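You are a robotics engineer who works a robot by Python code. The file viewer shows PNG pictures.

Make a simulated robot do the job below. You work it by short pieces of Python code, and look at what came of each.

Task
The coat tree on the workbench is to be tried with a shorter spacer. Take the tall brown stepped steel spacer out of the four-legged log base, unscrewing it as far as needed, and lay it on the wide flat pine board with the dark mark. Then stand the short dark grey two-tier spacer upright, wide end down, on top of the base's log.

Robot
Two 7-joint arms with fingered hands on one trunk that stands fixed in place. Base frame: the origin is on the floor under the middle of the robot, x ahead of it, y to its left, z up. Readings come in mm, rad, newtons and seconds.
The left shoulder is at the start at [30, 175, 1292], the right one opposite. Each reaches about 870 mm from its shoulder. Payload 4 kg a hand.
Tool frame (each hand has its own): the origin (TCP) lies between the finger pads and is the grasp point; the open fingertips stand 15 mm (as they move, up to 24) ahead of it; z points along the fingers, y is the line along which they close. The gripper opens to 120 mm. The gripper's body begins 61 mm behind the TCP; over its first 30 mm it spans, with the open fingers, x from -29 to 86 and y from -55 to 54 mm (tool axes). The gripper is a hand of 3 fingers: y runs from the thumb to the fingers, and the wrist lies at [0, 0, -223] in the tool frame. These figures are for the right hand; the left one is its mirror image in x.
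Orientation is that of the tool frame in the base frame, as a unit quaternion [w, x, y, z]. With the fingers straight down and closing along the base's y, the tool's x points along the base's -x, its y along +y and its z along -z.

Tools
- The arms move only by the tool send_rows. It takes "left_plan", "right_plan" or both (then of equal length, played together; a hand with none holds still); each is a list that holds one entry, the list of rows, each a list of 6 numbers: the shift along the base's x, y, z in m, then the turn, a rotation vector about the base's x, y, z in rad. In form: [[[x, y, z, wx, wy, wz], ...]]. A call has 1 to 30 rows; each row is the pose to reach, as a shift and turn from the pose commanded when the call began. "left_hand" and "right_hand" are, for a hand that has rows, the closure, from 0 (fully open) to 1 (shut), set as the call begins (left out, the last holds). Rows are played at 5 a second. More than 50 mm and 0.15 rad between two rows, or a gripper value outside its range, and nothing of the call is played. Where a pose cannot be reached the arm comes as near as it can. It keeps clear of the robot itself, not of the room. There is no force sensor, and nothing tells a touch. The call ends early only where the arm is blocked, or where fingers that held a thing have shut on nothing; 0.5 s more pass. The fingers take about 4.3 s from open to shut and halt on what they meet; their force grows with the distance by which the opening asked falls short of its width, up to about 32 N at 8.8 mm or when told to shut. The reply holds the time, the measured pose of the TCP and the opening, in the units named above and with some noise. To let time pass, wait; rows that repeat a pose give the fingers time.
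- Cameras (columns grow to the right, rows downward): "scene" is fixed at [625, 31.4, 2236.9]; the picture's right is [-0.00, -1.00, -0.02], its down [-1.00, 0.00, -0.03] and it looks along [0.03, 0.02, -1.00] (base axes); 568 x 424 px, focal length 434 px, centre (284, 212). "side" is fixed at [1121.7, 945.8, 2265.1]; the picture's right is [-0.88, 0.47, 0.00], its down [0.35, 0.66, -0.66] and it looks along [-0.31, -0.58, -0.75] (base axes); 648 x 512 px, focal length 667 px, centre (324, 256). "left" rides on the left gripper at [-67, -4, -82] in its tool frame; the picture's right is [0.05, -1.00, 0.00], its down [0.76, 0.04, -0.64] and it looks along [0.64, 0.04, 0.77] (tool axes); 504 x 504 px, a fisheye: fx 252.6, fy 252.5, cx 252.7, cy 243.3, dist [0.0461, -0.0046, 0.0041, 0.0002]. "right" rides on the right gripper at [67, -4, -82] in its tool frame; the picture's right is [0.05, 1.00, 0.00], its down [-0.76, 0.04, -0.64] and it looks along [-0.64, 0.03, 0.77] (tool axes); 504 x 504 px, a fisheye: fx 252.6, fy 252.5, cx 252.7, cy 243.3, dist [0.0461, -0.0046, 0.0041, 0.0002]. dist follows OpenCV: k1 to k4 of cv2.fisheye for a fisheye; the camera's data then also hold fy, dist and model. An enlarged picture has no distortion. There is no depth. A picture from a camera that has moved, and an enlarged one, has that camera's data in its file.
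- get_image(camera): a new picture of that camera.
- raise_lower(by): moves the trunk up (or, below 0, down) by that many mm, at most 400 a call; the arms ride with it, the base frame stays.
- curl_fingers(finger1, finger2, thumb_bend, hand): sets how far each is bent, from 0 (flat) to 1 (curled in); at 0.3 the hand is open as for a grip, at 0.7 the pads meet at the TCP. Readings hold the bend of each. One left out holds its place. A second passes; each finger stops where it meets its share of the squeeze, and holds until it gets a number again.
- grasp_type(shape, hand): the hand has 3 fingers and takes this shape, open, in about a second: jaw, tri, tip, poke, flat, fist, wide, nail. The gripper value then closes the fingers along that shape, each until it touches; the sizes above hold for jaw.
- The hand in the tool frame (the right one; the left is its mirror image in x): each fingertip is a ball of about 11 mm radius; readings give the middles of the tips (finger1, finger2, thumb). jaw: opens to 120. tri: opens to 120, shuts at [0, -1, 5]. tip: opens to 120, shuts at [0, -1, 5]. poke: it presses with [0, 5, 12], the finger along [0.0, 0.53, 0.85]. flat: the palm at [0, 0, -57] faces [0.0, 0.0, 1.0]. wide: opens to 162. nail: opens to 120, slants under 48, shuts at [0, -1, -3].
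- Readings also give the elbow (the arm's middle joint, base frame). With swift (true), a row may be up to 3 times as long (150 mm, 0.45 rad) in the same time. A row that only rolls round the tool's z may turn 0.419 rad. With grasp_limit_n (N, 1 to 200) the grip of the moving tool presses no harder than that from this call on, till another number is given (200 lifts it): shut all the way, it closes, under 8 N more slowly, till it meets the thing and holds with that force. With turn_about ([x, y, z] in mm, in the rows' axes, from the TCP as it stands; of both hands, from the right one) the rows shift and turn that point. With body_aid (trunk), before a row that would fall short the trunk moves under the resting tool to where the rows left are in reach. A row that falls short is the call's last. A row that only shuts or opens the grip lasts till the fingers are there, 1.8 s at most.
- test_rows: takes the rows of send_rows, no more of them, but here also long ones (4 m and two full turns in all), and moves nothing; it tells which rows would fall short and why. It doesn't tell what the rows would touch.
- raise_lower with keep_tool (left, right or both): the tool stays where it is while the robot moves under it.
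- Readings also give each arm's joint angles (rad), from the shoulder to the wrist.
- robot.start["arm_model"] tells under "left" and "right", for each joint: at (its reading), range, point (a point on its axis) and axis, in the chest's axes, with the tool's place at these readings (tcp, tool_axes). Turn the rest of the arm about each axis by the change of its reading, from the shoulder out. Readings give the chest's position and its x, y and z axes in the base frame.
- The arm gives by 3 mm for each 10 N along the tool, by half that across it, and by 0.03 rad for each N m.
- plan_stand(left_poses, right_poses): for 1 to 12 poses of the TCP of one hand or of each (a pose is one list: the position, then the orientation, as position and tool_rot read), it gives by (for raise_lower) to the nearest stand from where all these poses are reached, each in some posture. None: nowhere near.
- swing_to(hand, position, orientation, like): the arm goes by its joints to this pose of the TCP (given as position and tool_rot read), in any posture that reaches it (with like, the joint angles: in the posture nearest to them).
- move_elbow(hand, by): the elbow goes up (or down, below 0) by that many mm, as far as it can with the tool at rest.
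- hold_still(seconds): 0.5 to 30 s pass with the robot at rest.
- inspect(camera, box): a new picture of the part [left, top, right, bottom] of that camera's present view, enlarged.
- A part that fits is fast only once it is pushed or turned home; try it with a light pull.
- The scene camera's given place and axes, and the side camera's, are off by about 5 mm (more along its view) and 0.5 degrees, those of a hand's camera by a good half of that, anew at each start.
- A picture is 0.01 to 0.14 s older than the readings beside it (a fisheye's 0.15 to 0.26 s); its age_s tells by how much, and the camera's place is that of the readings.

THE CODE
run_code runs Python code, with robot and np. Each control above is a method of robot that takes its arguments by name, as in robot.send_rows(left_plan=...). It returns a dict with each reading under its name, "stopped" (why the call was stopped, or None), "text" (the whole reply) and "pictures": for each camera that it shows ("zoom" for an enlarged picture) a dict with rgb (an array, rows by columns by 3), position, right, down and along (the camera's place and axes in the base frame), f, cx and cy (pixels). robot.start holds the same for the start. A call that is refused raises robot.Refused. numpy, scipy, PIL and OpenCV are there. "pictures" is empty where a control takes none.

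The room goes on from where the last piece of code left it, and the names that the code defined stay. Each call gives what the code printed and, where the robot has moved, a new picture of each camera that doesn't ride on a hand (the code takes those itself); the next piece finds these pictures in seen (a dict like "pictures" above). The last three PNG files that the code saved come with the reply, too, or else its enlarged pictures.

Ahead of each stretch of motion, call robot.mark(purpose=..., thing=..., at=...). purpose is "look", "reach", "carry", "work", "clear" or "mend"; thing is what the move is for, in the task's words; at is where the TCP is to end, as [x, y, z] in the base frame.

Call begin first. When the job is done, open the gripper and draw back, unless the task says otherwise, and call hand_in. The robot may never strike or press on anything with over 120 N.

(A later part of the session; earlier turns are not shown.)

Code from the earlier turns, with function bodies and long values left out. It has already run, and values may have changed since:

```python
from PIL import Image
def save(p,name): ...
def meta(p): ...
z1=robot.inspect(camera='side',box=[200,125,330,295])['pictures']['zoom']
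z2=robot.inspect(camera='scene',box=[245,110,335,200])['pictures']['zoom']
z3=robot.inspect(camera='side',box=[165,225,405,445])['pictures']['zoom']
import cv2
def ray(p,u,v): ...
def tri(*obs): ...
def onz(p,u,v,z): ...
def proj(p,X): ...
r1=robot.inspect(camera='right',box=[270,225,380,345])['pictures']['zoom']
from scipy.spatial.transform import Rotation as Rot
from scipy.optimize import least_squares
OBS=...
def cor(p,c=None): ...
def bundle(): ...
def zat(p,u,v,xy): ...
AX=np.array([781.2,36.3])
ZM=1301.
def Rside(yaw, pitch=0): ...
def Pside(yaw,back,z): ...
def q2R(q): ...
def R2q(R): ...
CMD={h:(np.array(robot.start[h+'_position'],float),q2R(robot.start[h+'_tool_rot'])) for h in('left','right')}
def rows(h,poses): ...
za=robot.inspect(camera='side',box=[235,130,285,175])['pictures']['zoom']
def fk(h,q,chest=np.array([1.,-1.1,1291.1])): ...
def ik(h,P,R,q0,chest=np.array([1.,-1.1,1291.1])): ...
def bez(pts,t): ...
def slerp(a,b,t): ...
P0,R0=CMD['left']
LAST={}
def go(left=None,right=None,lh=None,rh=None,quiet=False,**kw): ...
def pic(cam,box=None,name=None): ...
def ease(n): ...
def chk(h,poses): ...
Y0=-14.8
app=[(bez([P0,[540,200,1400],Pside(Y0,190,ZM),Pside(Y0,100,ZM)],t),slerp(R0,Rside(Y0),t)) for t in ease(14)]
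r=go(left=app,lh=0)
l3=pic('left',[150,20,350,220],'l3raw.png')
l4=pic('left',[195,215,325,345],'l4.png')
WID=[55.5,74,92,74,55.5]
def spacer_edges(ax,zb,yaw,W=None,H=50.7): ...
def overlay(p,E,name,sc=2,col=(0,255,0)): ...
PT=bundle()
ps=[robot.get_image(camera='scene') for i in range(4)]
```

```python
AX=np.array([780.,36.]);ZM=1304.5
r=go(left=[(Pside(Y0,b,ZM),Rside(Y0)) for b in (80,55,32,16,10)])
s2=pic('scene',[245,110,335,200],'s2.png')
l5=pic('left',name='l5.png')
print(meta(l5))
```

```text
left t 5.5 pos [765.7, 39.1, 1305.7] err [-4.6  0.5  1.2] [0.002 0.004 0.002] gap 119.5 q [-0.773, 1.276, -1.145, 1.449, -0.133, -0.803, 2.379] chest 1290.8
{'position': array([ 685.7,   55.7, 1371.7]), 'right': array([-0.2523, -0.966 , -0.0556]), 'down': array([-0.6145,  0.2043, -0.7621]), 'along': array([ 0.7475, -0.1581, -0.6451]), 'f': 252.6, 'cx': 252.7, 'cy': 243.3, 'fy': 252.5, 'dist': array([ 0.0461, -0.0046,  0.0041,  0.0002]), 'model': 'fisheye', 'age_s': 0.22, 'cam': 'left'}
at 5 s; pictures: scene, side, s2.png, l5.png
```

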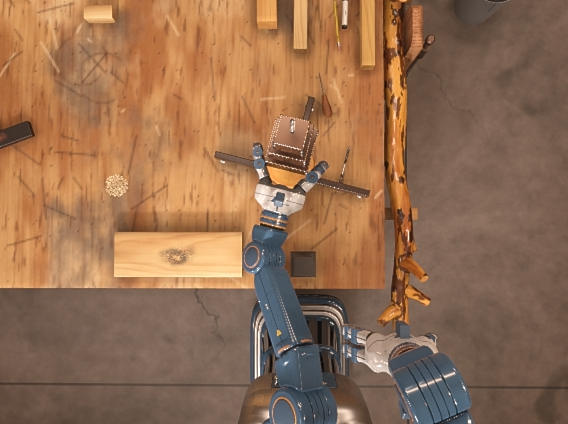

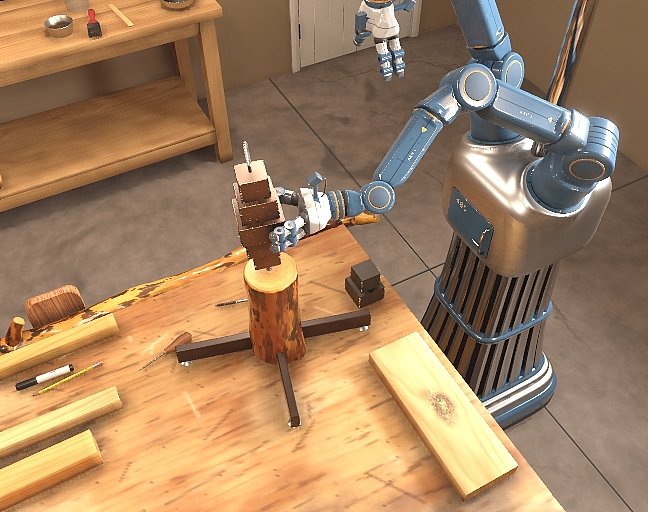

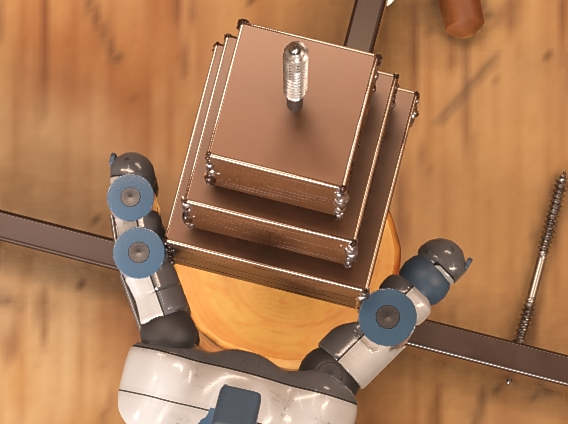

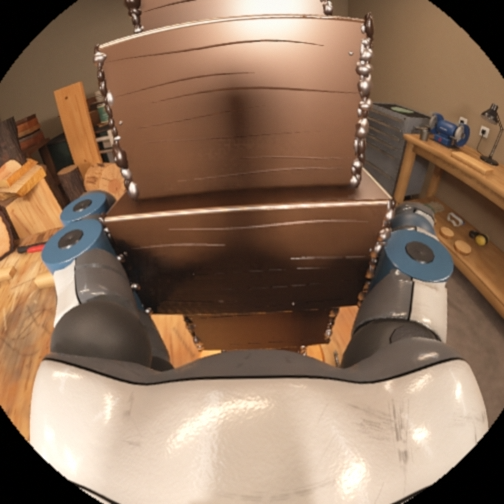

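```python
a1=pic('side',[200,125,330,295],'a1.png')
a2=pic('side',[230,235,320,305],'a2.png')
a3=pic('side',[165,225,405,445])
d=np.abs(a3['rgb'].astype(int)-z3['rgb'].astype(int)).clip(0,85).astype(np.uint8)*3
Image.fromarray(np.hstack([a3['rgb'],d])).save('a3.png')
```

```text
at 5 s; pictures: a1.png, a2.png, a3.png
```

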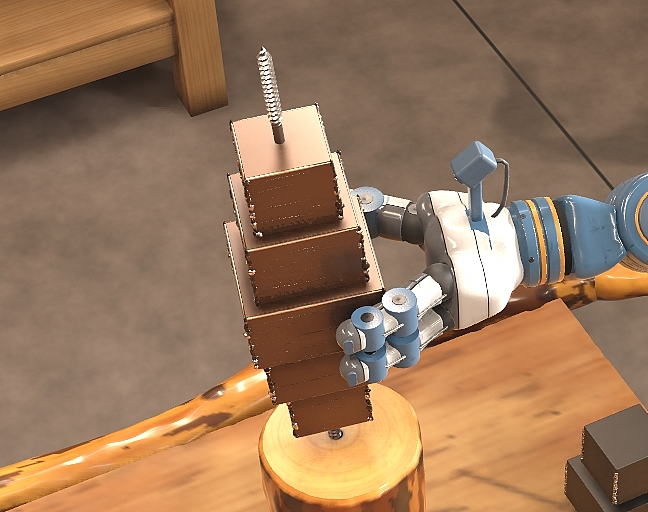

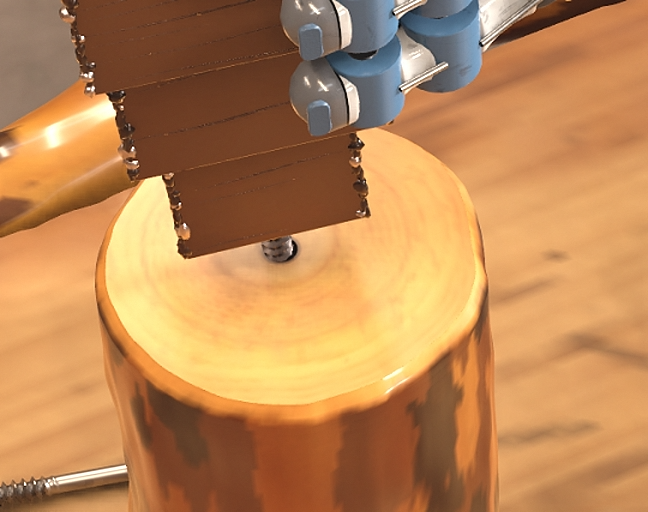

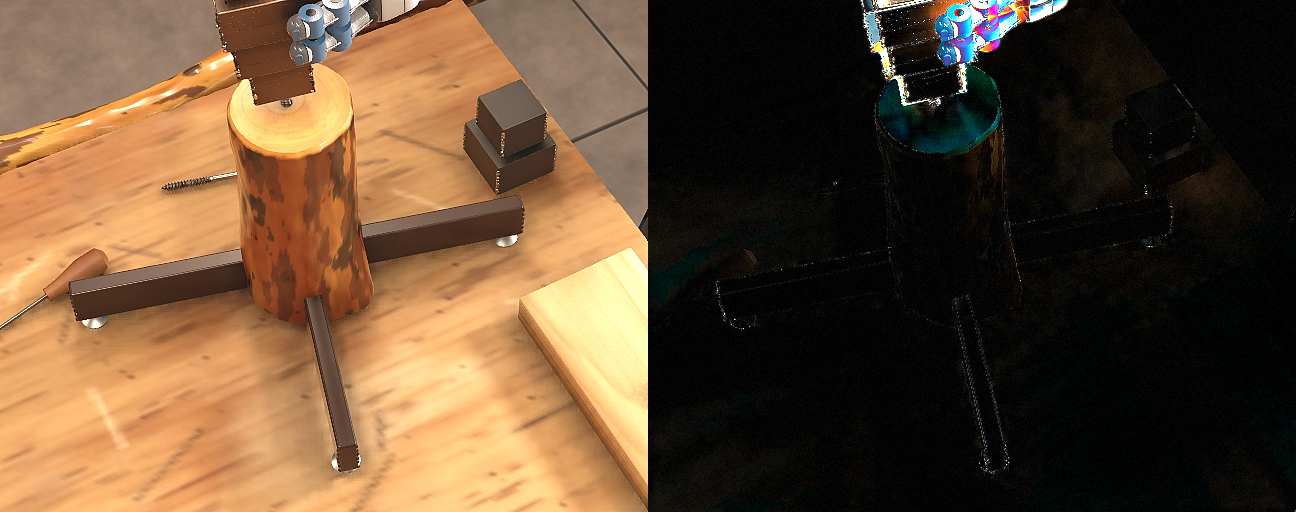

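```python
ZG=1360.5;BK=17
robot.mark(purpose='mend',thing='tall brown stepped steel spacer',at=Pside(Y0,BK,ZG).tolist())
r=go(left=[(Pside(Y0,b,z),Rside(Y0)) for b,z in ((17,ZM),(26,ZM+1),(31,ZM+14),(31,ZM+36),(28,ZG-2),(21,ZG),(BK,ZG))])
s3=pic('scene',[245,110,335,200],'s3.png')
a1=pic('side',[200,125,330,295],'a1.png')
l6=pic('left',name='l6.png');print(meta(l6))
```

```text
left t 7.4 pos [764.0, 41.2, 1359.0] err [ 0.4  0.9 -1.5] [0.    0.003 0.003] gap 119.7 q [-0.815, 1.175, -1.176, 1.443, -0.251, -0.733, 2.438] chest 1290.7
{'position': array([ 684.3,   58.1, 1426.5]), 'right': array([-0.2517, -0.9663, -0.0535]), 'down': array([-0.6151,  0.2024, -0.762 ]), 'along': array([ 0.7473, -0.1589, -0.6453]), 'f': 252.6, 'cx': 252.7, 'cy': 243.3, 'fy': 252.5, 'dist': array([ 0.0461, -0.0046,  0.0041,  0.0002]), 'model': 'fisheye', 'age_s': 0.227, 'cam': 'left'}
at 7 s; pictures: scene, side, s3.png, a1.png, l6.png
```

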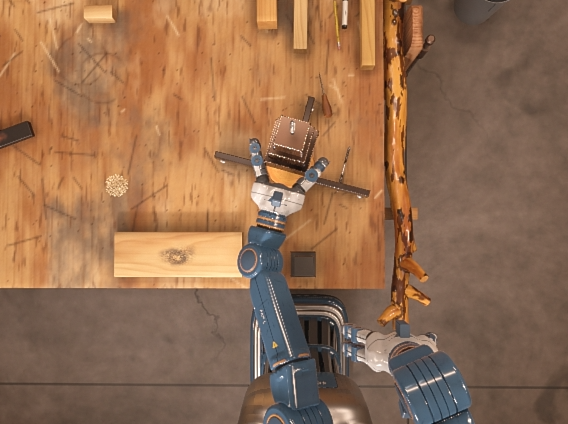

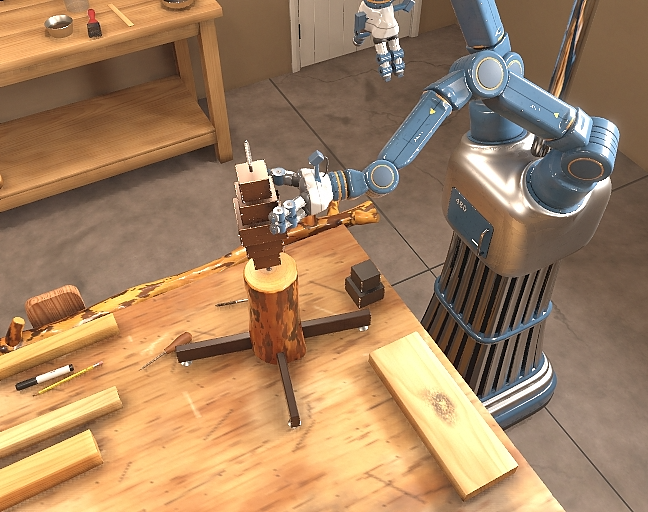

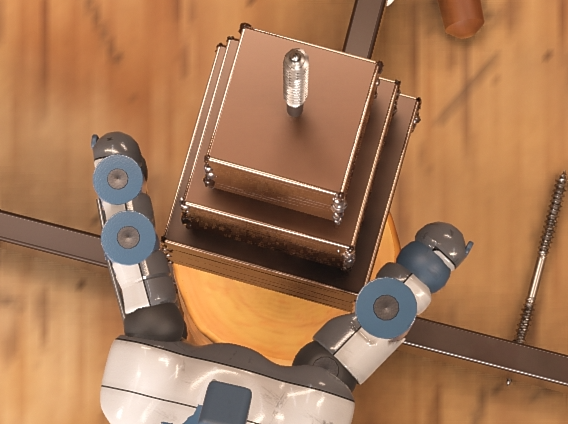

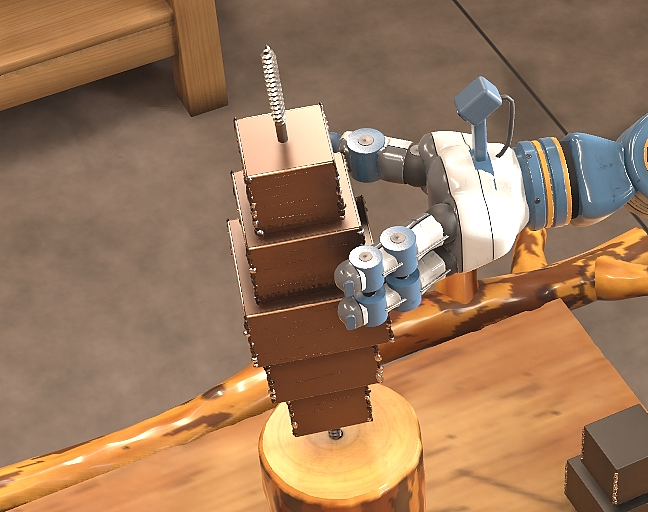

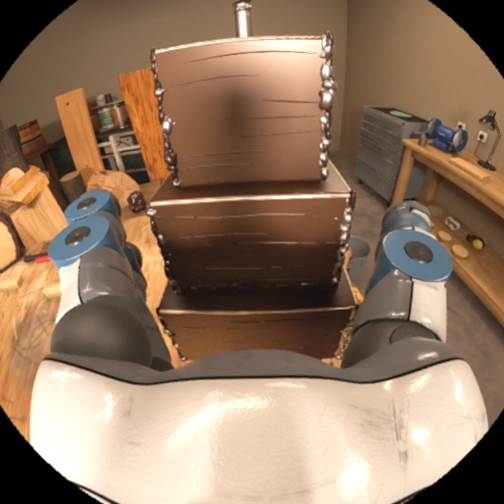

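```python
def T(*o): return tri(*[(cor(p),u,v) for p,u,v in o])
print('tip',T((a1,267,46),(s3,296,55)))
print('sb',T((a1,283,140),(s3,294,112)))
tc=[T((a1,234,120),(s3,379,64)),T((a1,321,104),(s3,342,196)),T((a1,334,161),(s3,208,157)),T((a1,246,178),(s3,246,27))]
print(tc)
# model fit: spacer frame origin at the middle tier's centre
H=50.6
def C(sx,sy,w,z): return np.array([sx*w/2,sy*w/2,z])
def fitpose(obs,P,R):
    def f(x):
        Rr=Rot.from_rotvec(x[3:])*R
        return np.concatenate([proj(cor(p),P+x[:3]+Rr.apply(X))-[u,v] for X,p,u,v in obs])
    s=least_squares(f,np.zeros(6),x_scale=[1,1,1,.01,.01,.01]);print('rms',np.sqrt(np.mean(s.fun**2)).round(2))
    return P+s.x[:3],Rot.from_rotvec(s.x[3:])*R
TIP=np.array([0,0,2.5*H+76]);w=55.
obs=[(TIP,a1,267,46),(TIP,s3,296,55),(C(1,-1,w,2.5*H),a1,234,120),(C(1,-1,w,2.5*H),s3,379,64),(C(-1,-1,w,2.5*H),a1,321,104),(C(-1,-1,w,2.5*H),s3,342,196),(C(-1,1,w,2.5*H),a1,334,161),(C(-1,1,w,2.5*H),s3,208,157),(C(1,1,w,2.5*H),a1,246,178),(C(1,1,w,2.5*H),s3,246,27),
(C(-1,1,w,-2.5*H),a1,372,421),(C(1,1,w,-2.5*H),a1,295,436),(C(-1,1,w,2.5*H),l6,153,51),(C(-1,-1,w,2.5*H),l6,329,37),(C(-1,1,73.6,1.5*H),l6,150,204),(C(-1,-1,73.6,1.5*H),l6,352,195)]
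SP,SR=fitpose(obs,np.array([780,35,1304.]),Rot.from_euler('z',Y0,degrees=True))
print(SP,SR.as_euler('ZYX',degrees=True),'grip tier centre',SP+SR.apply([0,0,H]),'at hole',SP+SR.apply([0,0,-165]))
a2=pic('side',[250,250,290,285],'a2.png')
zc2=pic('right',[292,242,336,286],'zc2.png')
```

```text
tip (array([ 798.2,   31.9, 1506. ]), [0.1, 0.1])
sb (array([ 794.1,   32.4, 1430.4]), [0.7, 0.7])
[(array([ 8.1320e+02, -1.3000e+00,  1.4291e+03]), [0.7, 0.7]), (array([ 759.7,   13.8, 1432.3]), [0.2, 0.2]), (array([ 775.4,   66.8, 1432.1]), [0.0, 0.0]), (array([ 828.2,   51.6, 1428.5]), [0.3, 0.3])]
rms 1.22
[ 788.33583202   33.40849464 1304.2392575 ] [-16.41693601   2.59960557  -0.54288313] grip tier centre [ 790.67268528   33.21978047 1354.78491511] at hole [ 780.71565834   34.02386691 1139.41646092]
at 7 s; pictures: a2.png, zc2.png
```

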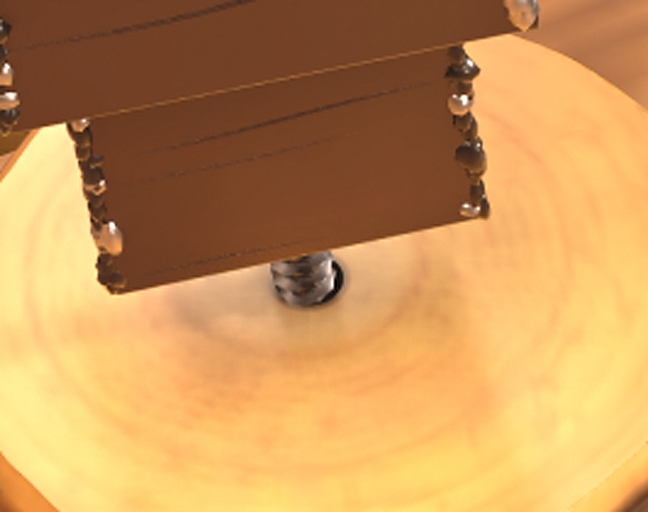

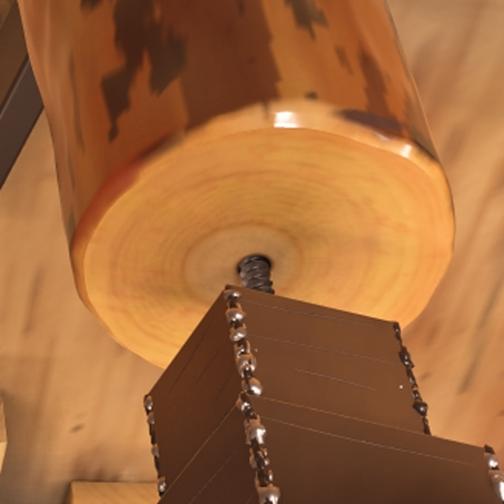

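```python
Rg=SR*Rside(0); Pg=SP+SR.apply([-17,0,54.5])
print(Pg)
robot.mark(purpose='reach',thing='tall brown stepped steel spacer',at=Pg.tolist())
Pc,Rc=CMD['left']
r=go(left=[(Pc+(Pg-Pc)*t,slerp(Rc,Rg,t)) for t in (.55,1)])
r=go(left=[(Pg,Rg)],lh=1)
print(r['text'])
s4=pic('scene',[245,110,335,200],'s4.png')
a1=pic('side',[200,125,330,295],'a1.png')
l7=pic('left',name='l7.png')
```

```text
[ 774.56266213   38.00491591 1359.45178056]
left t 8.3 pos [773.4, 37.9, 1360.3] err [-1.2 -0.1  0.8] [-0.002  0.002  0.005] gap 119.7 q [-0.773, 1.148, -1.134, 1.377, -0.36, -0.681, 2.498] chest 1290.7
left t 11.2 pos [773.5, 38.0, 1360.0] err [-1.1 -0.   0.5] [-0.003 -0.001 -0.   ] gap 67.9 q [-0.768, 1.147, -1.131, 1.375, -0.37, -0.689, 2.501] chest 1290.7
t: 11.2
left_position: [773.5, 38.0, 1360.0]
left_tool_rot: [0.684, 0.099, 0.716, -0.103]
left_finger_gap: 67.9
left_shape: jaw
left_bend: [0.46, 0.46, 0.48]
left_fingertips: [[-14.9, 46.9, 4.4], [14.9, 46.7, 4.8], [0.2, -44.4, 2.9]]
left_joint angles: [-0.768, 1.147, -1.131, 1.375, -0.37, -0.689, 2.501]
left_elbow: [277.4, 39.5, 1471.5]
right_position: [427.3, -134.2, 1482.4]
right_tool_rot: [0.0, -0.001, 1.0, 0.001]
right_finger_gap: 119.9
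right_shape: jaw
right_bend: [0.3, 0.3, 0.3]
right_fingertips: [[15.3, 69.8, 4.7], [-15.3, 69.6, 4.8], [0.0, -71.0, 3.5]]
right_joint angles: [-0.297, 0.307, 0.187, 1.166, -0.377, 1.826, -1.159]
right_elbow: [156.0, -236.6, 1595.6]
left joints allow a turn about the tool's z of: [6.283, -4.538]
trunk travel left (down, up): [-353.0, 187.0]
chest position: [0.2, 0.3, 1290.7]
chest axes: [[1.0, -0.0001, -0.0004], [0.0001, 1.0, 0.0], [0.0004, 0.0, 1.0]]
at 11 s; pictures: scene, side, s4.png, a1.png, l7.png
```

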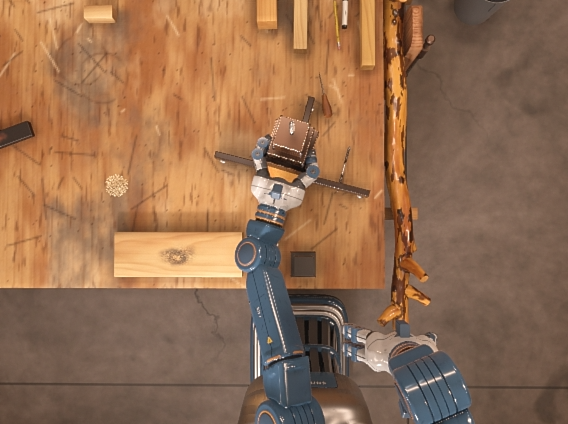

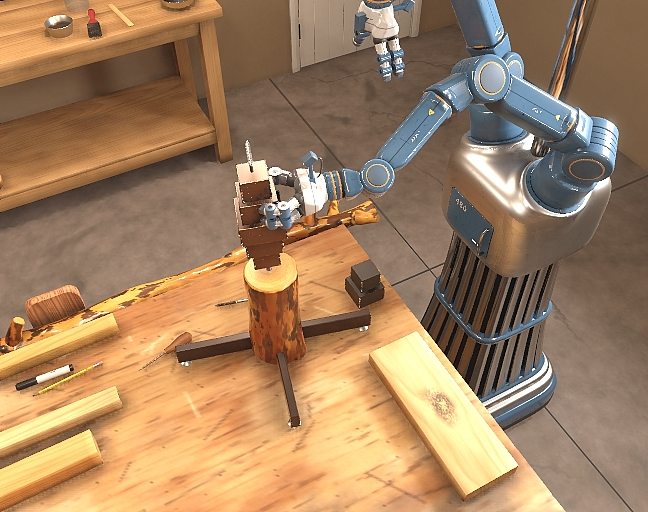

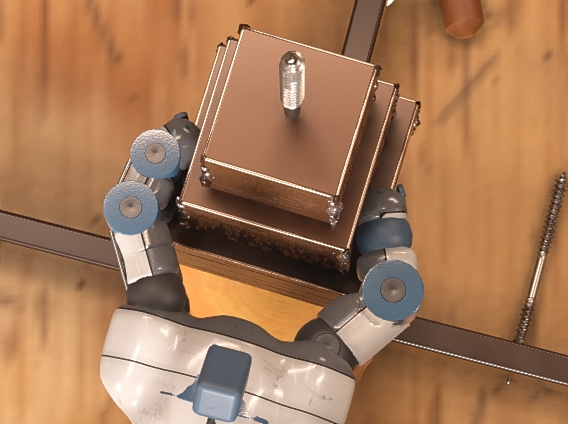

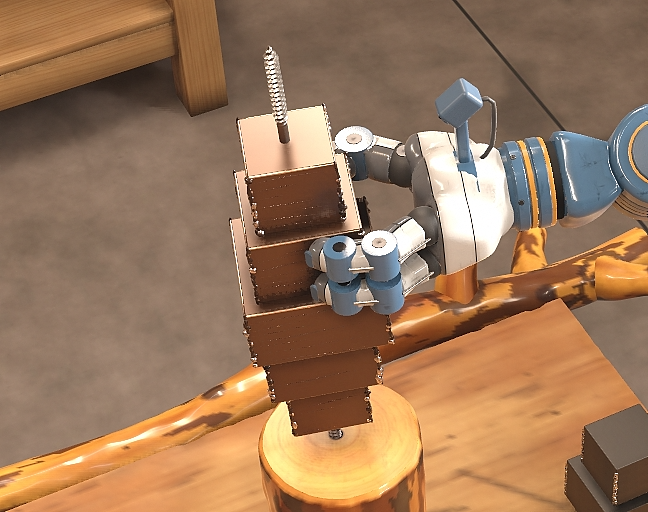

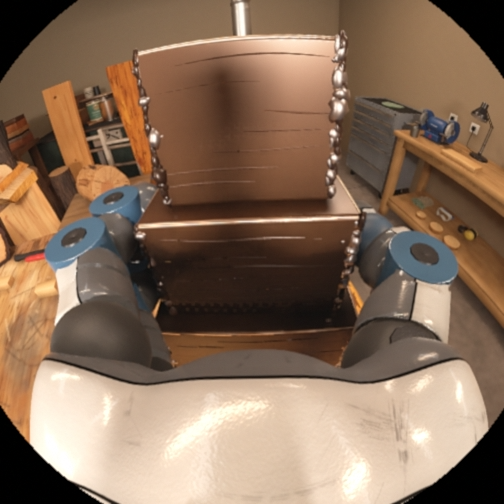

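```python
obs=[(TIP,a1,269,46),(TIP,s4,291,58),(C(1,-1,w,2.5*H),a1,237,120),(C(1,-1,w,2.5*H),s4,377,67),(C(-1,-1,w,2.5*H),a1,324,105),(C(-1,-1,w,2.5*H),s4,338,199),(C(-1,1,w,2.5*H),a1,335,163),(C(-1,1,w,2.5*H),s4,204,159),(C(1,1,w,2.5*H),a1,247,179),(C(1,1,w,2.5*H),s4,244,28),
(C(-1,1,w,-2.5*H),a1,372,421),(C(1,1,w,-2.5*H),a1,295,436),(C(-1,1,w,2.5*H),l7,136,53),(C(-1,-1,w,2.5*H),l7,342,37),(C(-1,1,73.6,1.5*H),l7,139,226),(C(-1,-1,73.6,1.5*H),l7,360,215)]
SP,SR=fitpose(obs,SP,SR)
print(SP,SR.as_euler('ZYX',degrees=True),'at hole',SP+SR.apply([0,0,-165]))
Pc,Rc=CMD['left']
GP=SR.inv().apply(Pc-SP);GR=SR.inv()*Rc;print(GP,(GR*Rside(0).inv()).as_rotvec())
def hand(P,R): return (np.array(P)+R.apply(GP),R*GR)
def Rz(d): return Rot.from_euler('z',d,degrees=True)
HOLE=np.array([779.6,34.3,1139.5])
y0=SR.as_euler('ZYX',degrees=True)[0];tilt=SR*Rz(y0).inv();SP0=SP.copy()
seq=[]
for t in ease(9):
    s=min(1,t*2.5)
    P=SP0+(np.r_[HOLE[:2],SP0[2]]-SP0)*s+[0,0,5*t]
    seq.append(hand(P,slerp(tilt,Rot.identity(),s)*Rz(y0+(28-y0)*t)))
print(chk('left',seq))
robot.mark(purpose='work',thing='tall brown stepped steel spacer',at=seq[-1][0].tolist())
r=go(left=seq);print(r['left_fingertips'])
s5=pic('scene',[245,110,335,200],'s5.png')
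a5=pic('side',[200,125,330,295],'a5.png')
l8=pic('left');print(meta(l7),meta(l8))
a3=pic('side',[165,225,405,445])
d=np.abs(a3['rgb'].astype(int)-z3['rgb'].astype(int)).clip(0,85).astype(np.uint8)*3
Image.fromarray(np.hstack([l8['rgb'],d[:504]])).save('a3.png')
```

```text
rms 1.29
[ 787.8211812    33.83479843 1305.16931438] [-16.84596087   2.36307752  -0.76784832] at hole [ 780.66966705   33.6899088  1140.32443319]
[-16.12440376  -0.57030641  53.66043884] [0.00360218 0.00404234 0.00752761]
[3.646 0.108]
left t 13.4 pos [767.8, 26.4, 1359.6] err [ 2.2  0.2 -4.2] [0.005 0.001 0.002] gap 67.7 q [-0.859, 1.84, -2.059, 0.96, 0.576, 0.492, 2.663] chest 1291.9
[[-14.9, 46.9, 4.4], [16.1, 46.8, 5.1], [0.2, -44.4, 2.9]]
{'position': array([ 697.3,   57.6, 1431.2]), 'right': array([-0.2863, -0.9572, -0.0429]), 'down': array([-0.6383,  0.224 , -0.7364]), 'along': array([ 0.7145, -0.1835, -0.6752]), 'f': 252.6, 'cx': 252.7, 'cy': 243.3, 'fy': 252.5, 'dist': array([ 0.0461, -0.0046,  0.0041,  0.0002]), 'model': 'fisheye', 'age_s': 0.242, 'cam': 'left'} {'position': array([ 697.5,  -17.5, 1428.1]), 'right': array([ 0.4779, -0.8763, -0.0614]), 'down': array([-0.5891, -0.268 , -0.7623]), 'along': array([ 0.6515,  0.4005, -0.6444]), 'f': 252.6, 'cx': 252.7, 'cy': 243.3, 'fy': 252.5, 'dist': array([ 0.0461, -0.0046,  0.0041,  0.0002]), 'model': 'fisheye', 'age_s': 0.214, 'cam': 'left'}
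at 13 s; pictures: scene, side, s5.png, a5.png, a3.png
```

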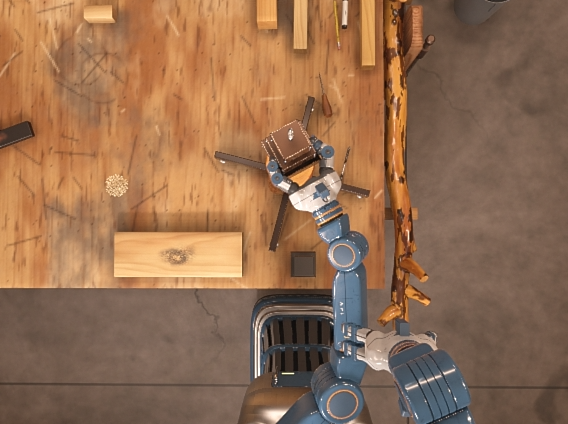

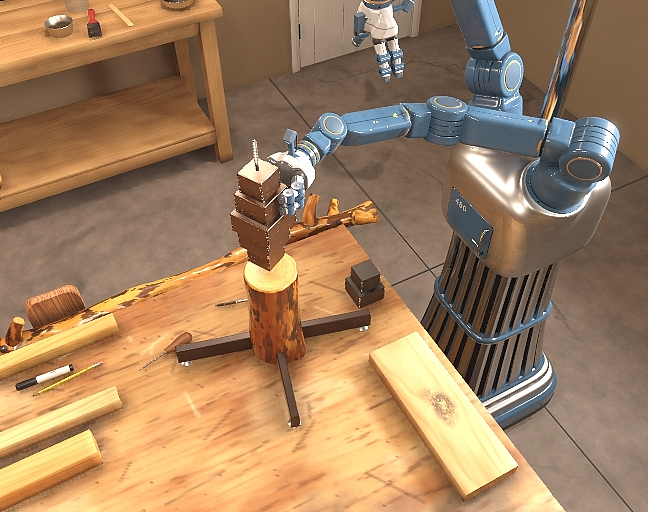

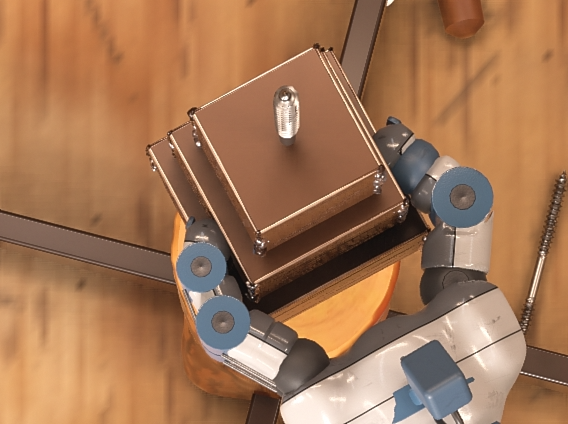

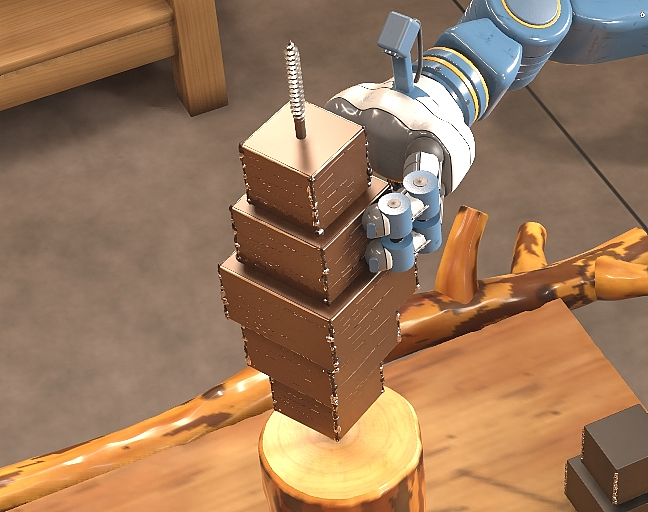

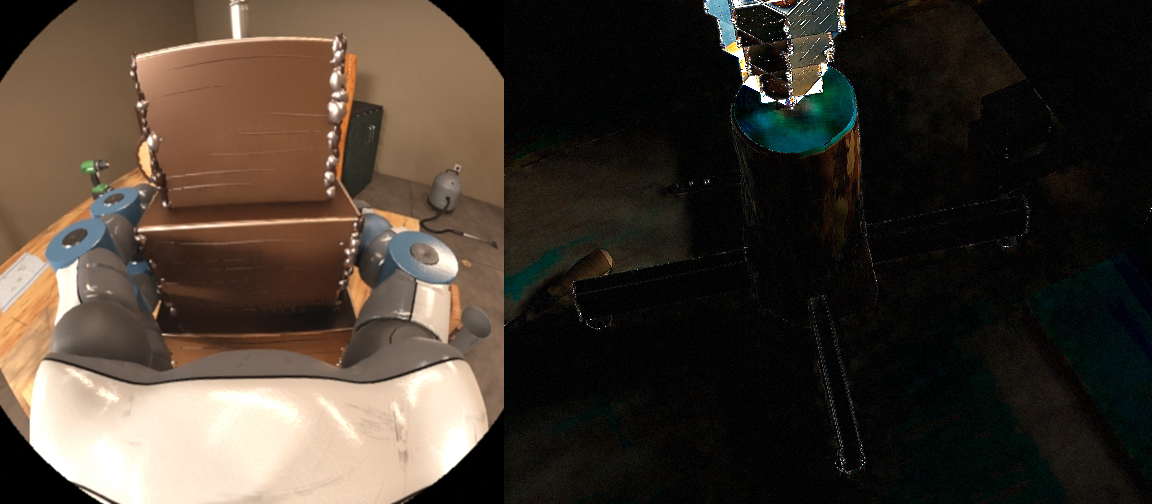

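```python
obs=[(TIP,a5,291,40),(TIP,s5,286,95),(C(1,-1,w,2.5*H),a5,295,98),(C(1,-1,w,2.5*H),s5,317,48),(C(-1,-1,w,2.5*H),a5,364,128),(C(-1,-1,w,2.5*H),s5,380,168),(C(-1,1,w,2.5*H),a5,313,176),(C(-1,1,w,2.5*H),s5,258,233),(C(1,1,w,2.5*H),a5,240,145),(C(1,1,w,2.5*H),s5,194,113)]
for o in [((a5,240,145),(s5,317,48)),((a5,313,176),(s5,194,113)),((a5,364,128),(s5,258,233)),((a5,291,40),(s5,286,95))]: print(T(*o))
obs=[(TIP,a5,291,40),(TIP,s5,286,95),(C(1,-1,w,2.5*H),a5,240,145),(C(1,-1,w,2.5*H),s5,317,48),(C(-1,-1,w,2.5*H),s5,380,168),(C(-1,1,w,2.5*H),a5,364,128),(C(-1,1,w,2.5*H),s5,258,233),(C(1,1,w,2.5*H),a5,313,176),(C(1,1,w,2.5*H),s5,194,113),(C(1,1,w,-2.5*H),a5,338,441)]
SP1,SR1=fitpose(obs,SP,Rz(28));print(SP1,SR1.as_euler('ZYX',degrees=True))
print(LAST['text'])
zc3=pic('right',[292,242,336,286],'zc3.png')
rr=pic('right',name='rr.png')
```

```text
(array([ 819.6,   23.3, 1429.8]), [0.6, 0.6])
(array([ 792.7,   72.5, 1431.6]), [0.3, 0.3])
(array([ 745.3,   47. , 1431.6]), [0.1, 0.1])
(array([ 783.6,   35.4, 1507.5]), [0.2, 0.2])
rms 1.12
[ 781.14915018   34.88084345 1304.72771472] [27.77528803  0.54855018  0.05393915]
t: 13.4
left_position: [767.8, 26.4, 1359.6]
left_tool_rot: [0.684, -0.172, 0.687, 0.177]
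left_finger_gap: 67.7
left_shape: jaw
left_bend: [0.46, 0.46, 0.48]
left_fingertips: [[-14.9, 46.9, 4.4], [16.1, 46.8, 5.1], [0.2, -44.4, 2.9]]
left_joint angles: [-0.859, 1.84, -2.059, 0.96, 0.576, 0.492, 2.663]
left_elbow: [266.0, -62.6, 1300.2]
right_position: [428.3, -134.4, 1481.4]
right_tool_rot: [-0.001, -0.001, 1.0, 0.001]
right_finger_gap: 119.9
right_shape: jaw
right_bend: [0.3, 0.3, 0.3]
right_fingertips: [[15.3, 69.8, 4.7], [-15.3, 69.6, 4.8], [0.0, -71.0, 3.5]]
right_joint angles: [-0.297, 0.307, 0.187, 1.166, -0.377, 1.826, -1.159]
right_elbow: [156.0, -236.6, 1595.6]
left joints allow a turn about the tool's z of: [6.283, -0.524]
trunk travel left (down, up): [-353.0, 187.0]
chest position: [2.5, 0.7, 1291.9]
chest axes: [[1.0, -0.0001, -0.0018], [0.0001, 1.0, -0.0003], [0.0018, 0.0003, 1.0]]
at 13 s; pictures: zc3.png, rr.png
```

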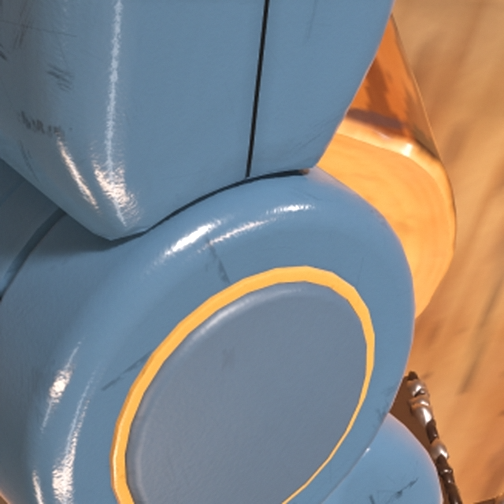

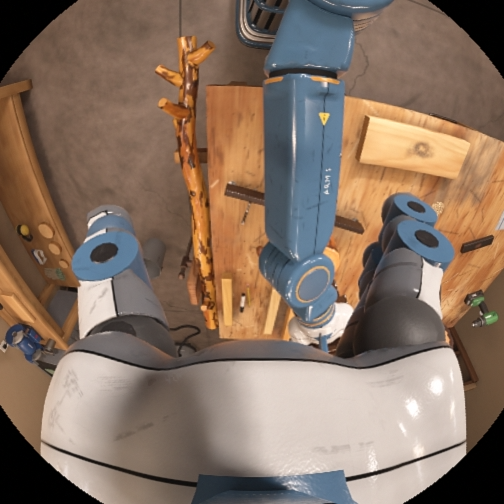

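```python
Pc,Rc=CMD['left']
robot.mark(purpose='work',thing='tall brown stepped steel spacer',at=(Pc+[-1,0,5]).tolist())
r=go(left=[(Pc+np.array([-1,0,5])*t,Rc) for t in (.5,1)]);print(r['left_fingertips'],r['chest axes'],r['chest position'])
a6=pic('side',[200,125,330,295],'a6.png')
l9=pic('left');print(meta(l9))
a3=pic('side',[165,225,405,445])
d=np.abs(a3['rgb'].astype(int)-z3['rgb'].astype(int)).clip(0,85).astype(np.uint8)*3
Image.fromarray(np.hstack([l9['rgb'],d[:504]])).save('a3.png')
def shift(pa,pb,box,m=25):
    x0,y0,x1,y1=box;A=pa['rgb'][y0:y1,x0:x1];X0=max(0,x0-m);Y0_=max(0,y0-m);B=pb['rgb'][Y0_:y1+m,X0:x1+m]
    c=cv2.matchTemplate(B,A,cv2.TM_CCOEFF_NORMED);c=cv2.resize(c,None,fx=10,fy=10,interpolation=cv2.INTER_CUBIC);_,v,_,l=cv2.minMaxLoc(c)
    return round((l[0]-4.5)/10+X0-x0,2),round((l[1]-4.5)/10+Y0_-y0,2),round(v,2)
print('spacer',shift(a5,a6,(230,250,350,400)),'log',shift(a5,a6,(250,460,430,505),5),'in hand',shift(l8,l9,(310,30,355,200)))
```

```text
left t 14.0 pos [767.2, 26.6, 1360.0] err [ 2.6  0.4 -8.8] [0.006 0.008 0.003] gap 67.6 q [-0.862, 1.833, -2.051, 0.963, 0.574, 0.489, 2.651] chest 1292.1
[[-14.4, 46.9, 5.3], [17.3, 47.6, 4.7], [0.2, -44.4, 2.9]] [[1.0, 0.0, -0.0026], [0.0, 1.0, -0.0003], [0.0026, 0.0003, 1.0]] [3.2, 0.7, 1292.1]
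{'position': array([ 699.6,  -16.7, 1428.5]), 'right': array([ 0.4757, -0.8773, -0.0645]), 'down': array([-0.5939, -0.2662, -0.7592]), 'along': array([ 0.6489,  0.3994, -0.6476]), 'f': 252.6, 'cx': 252.7, 'cy': 243.3, 'fy': 252.5, 'dist': array([ 0.0461, -0.0046,  0.0041,  0.0002]), 'model': 'fisheye', 'age_s': 0.211, 'cam': 'left'}
spacer (0.15, 0.95, 0.92) log (0.05, 0.05, 1.0) in hand (-0.75, 0.25, 0.84)
at 14 s; pictures: scene, side, a6.png, a3.png
```

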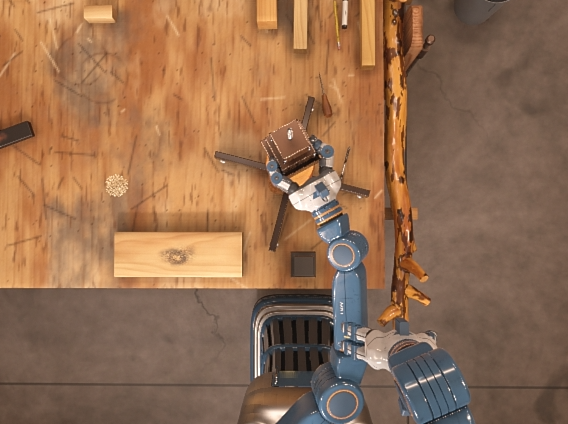

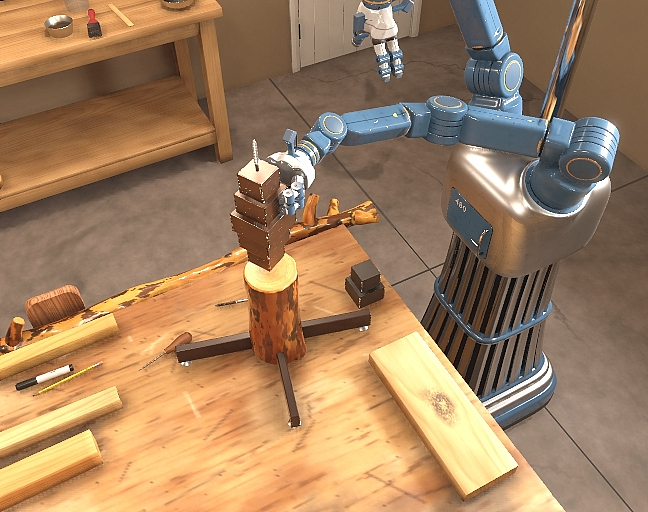

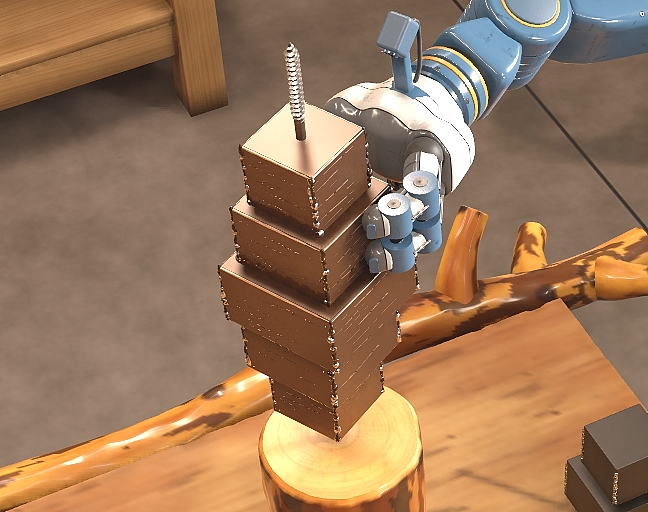

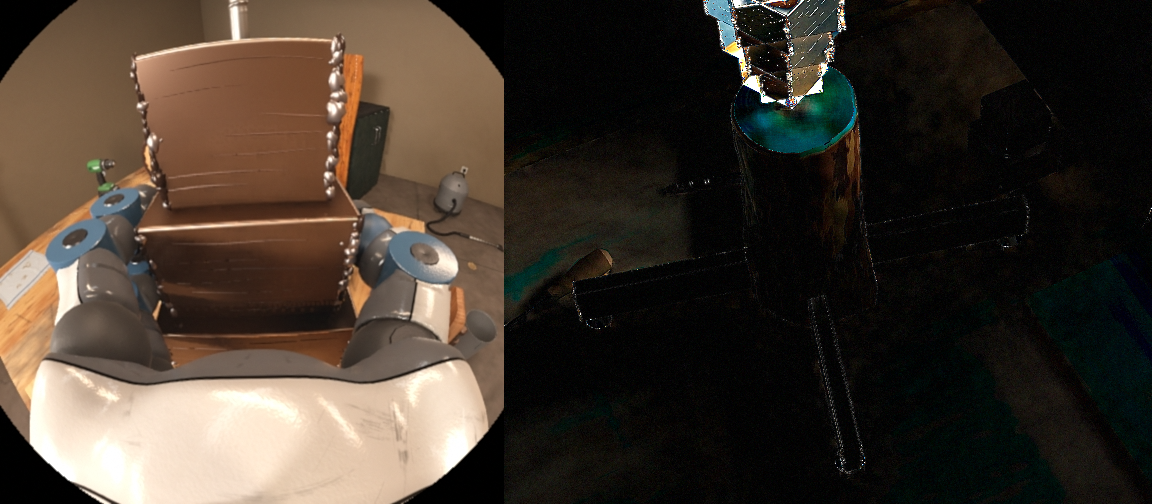

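```python
za['cam']='side'
za2=pic('side',[235,130,285,175]);s6=pic('scene',[245,110,335,200])
def crop(p,u,v,hw,hh,sc): return cv2.resize(p['rgb'][v-hh:v+hh,u-hw:u+hw],None,fx=sc,fy=sc,interpolation=cv2.INTER_CUBIC)
Image.fromarray(np.hstack([crop(za,300,270,100,220,2),crop(za2,300,270,100,220,2)])).save('c1.png')
Image.fromarray(np.hstack([crop(z2,288,125,30,50,8),crop(s6,288,125,30,50,8)])).save('c2.png')
for k in ('left_joint angles','chest axes','chest position'): print(LAST[k])
print(fk('left',LAST['left_joint angles'],np.array([0,0,1291.]))[0])
```

```text
[-0.862, 1.833, -2.051, 0.963, 0.574, 0.489, 2.651]
[[1.0, 0.0, -0.0026], [0.0, 1.0, -0.0003], [0.0026, 0.0003, 1.0]]
[3.2, 0.7, 1292.1]
[ 764.0525042    26.2822388  1362.02512184]
at 14 s; pictures: c1.png, c2.png
```

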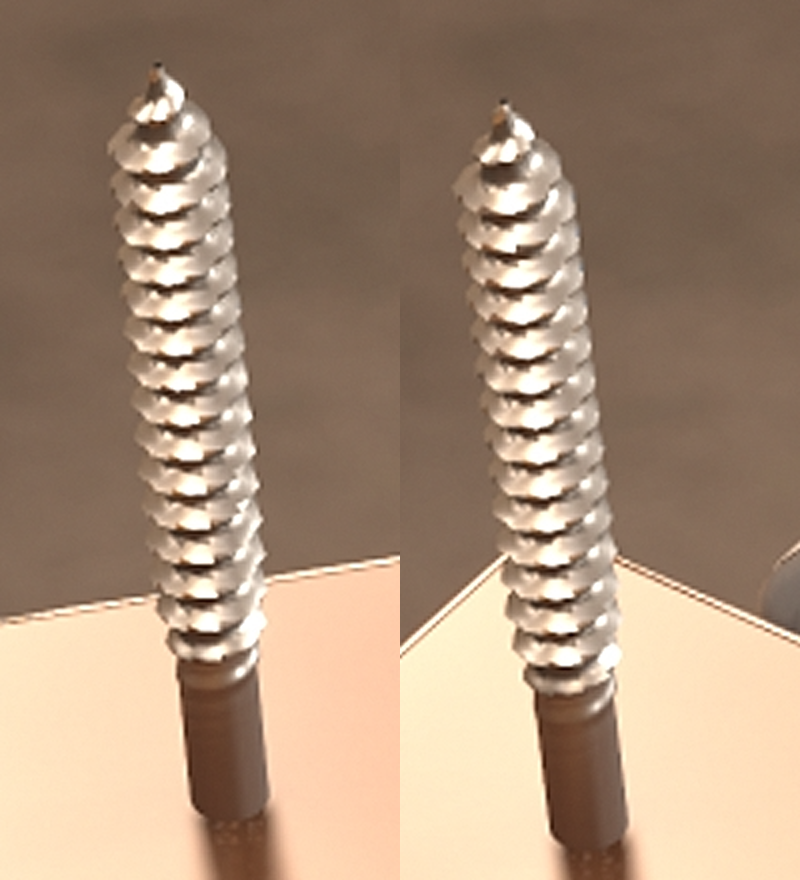

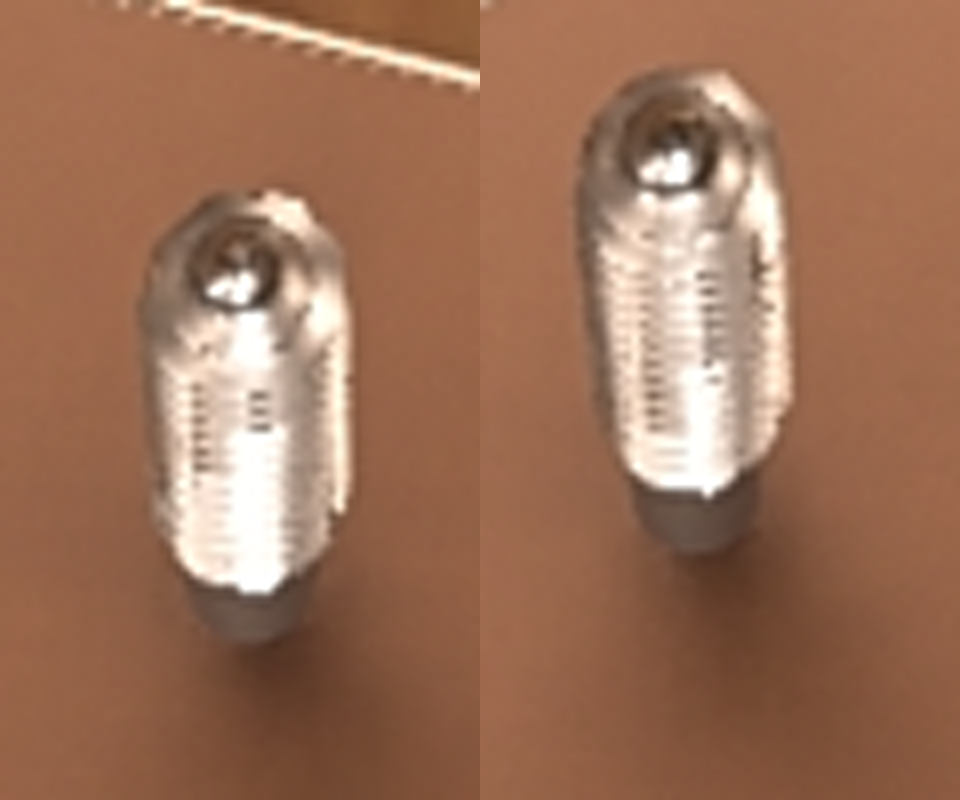

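```python
def A(u,v): return (za,200+u/2,50+v/2)
def B(u,v): return (z2,258+u/8,75+v/8)
print(T(A(157,63),B(236,268)),T(A(103,100),B(190,148)))
print(T(A(230,821),B(249,645)),T(A(188,851),B(218,552)))
print(robot.start['text'][:200]); 
r=robot.test_rows(left_plan=rows('left',[CMD['left']]));print(r['text'])
```

```text
(array([ 779. ,   34.7, 1507.8]), [0.5, 0.5]) (array([ 784.6,   36.7, 1507.6]), [0.6, 0.6])
(array([ 778. ,   34. , 1427.4]), [1.5, 1.5]) (array([ 782.6,   35.6, 1427.3]), [1.5, 1.5])
t: 0.0
left_position: [455.8, 305.2, 1476.2]
left_tool_rot: [0.0, 0.001, 1.0, 0.0]
left_finger_gap: 119.9
left_shape: jaw
left_bend: [0.3, 0.3, 0.3]
left_fingertips: [[-15.1, 70.8, 5.2], [14.7, 71.2, 
every row is in reach
left fingertips at the last pose, as now bent (base frame): [[746.0, 70.0, 1383.0], [746.0, 70.0, 1352.0], [788.0, -11.0, 1369.0]]
at 14 s; pictures: scene, side
```

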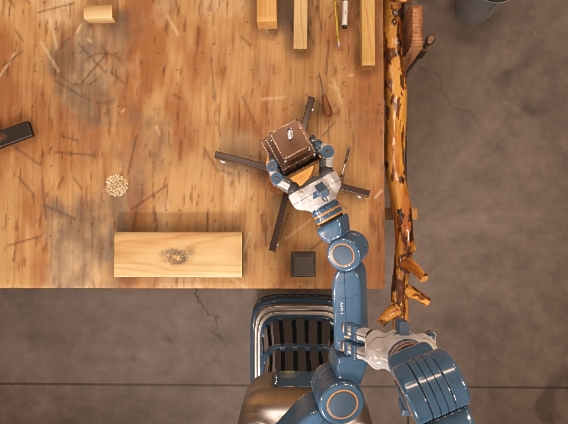

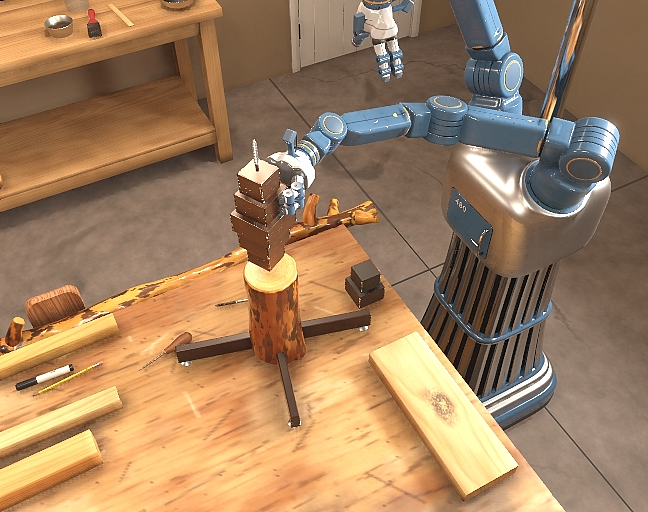

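```python
Pc,Rc=CMD['left']
robot.mark(purpose='work',thing='tall brown stepped steel spacer',at=(Pc+[-2.5,-1,7]).tolist())
r=go(left=[(Pc+np.array([-2.5,-1,7])*t,Rc) for t in (.5,1)]);print(r['left_fingertips'],r['chest axes'],r['chest position'])
a7=pic('side',[200,125,330,295],'a7.png')
l10=pic('left');print(meta(l10))
a3=pic('side',[165,225,405,445])
d=np.abs(a3['rgb'].astype(int)-z3['rgb'].astype(int)).clip(0,85).astype(np.uint8)*3
Image.fromarray(np.hstack([l10['rgb'],d[:504]])).save('a3.png')
print('spacer',shift(a6,a7,(230,250,350,400)),'log',shift(a6,a7,(250,460,430,505),5),'in hand',shift(l9,l10,(310,30,355,200)))
```

```text
left t 14.9 pos [766.6, 25.4, 1372.0] err [ 4.5  0.2 -3.8] [0.006 0.005 0.003] gap 67.6 q [-0.874, 1.813, -2.046, 0.965, 0.571, 0.492, 2.634] chest 1290.8
[[-12.2, 46.8, 5.4], [18.5, 46.7, 4.7], [0.2, -44.4, 2.9]] [[1.0, 0.0, -0.0032], [0.0, 1.0, -0.0003], [0.0032, 0.0003, 1.0]] [3.6, 0.5, 1290.8]
{'position': array([ 697.5,  -17.4, 1439.7]), 'right': array([ 0.477 , -0.8765, -0.0651]), 'down': array([-0.5934, -0.2665, -0.7595]), 'along': array([ 0.6483,  0.4009, -0.6473]), 'f': 252.6, 'cx': 252.7, 'cy': 243.3, 'fy': 252.5, 'dist': array([ 0.0461, -0.0046,  0.0041,  0.0002]), 'model': 'fisheye', 'age_s': 0.24, 'cam': 'left'}
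spacer (0.25, -9.05, 0.77) log (-0.05, -0.05, 1.0) in hand (-0.75, 7.35, 0.96)
at 15 s; pictures: scene, side, a7.png, a3.png
```

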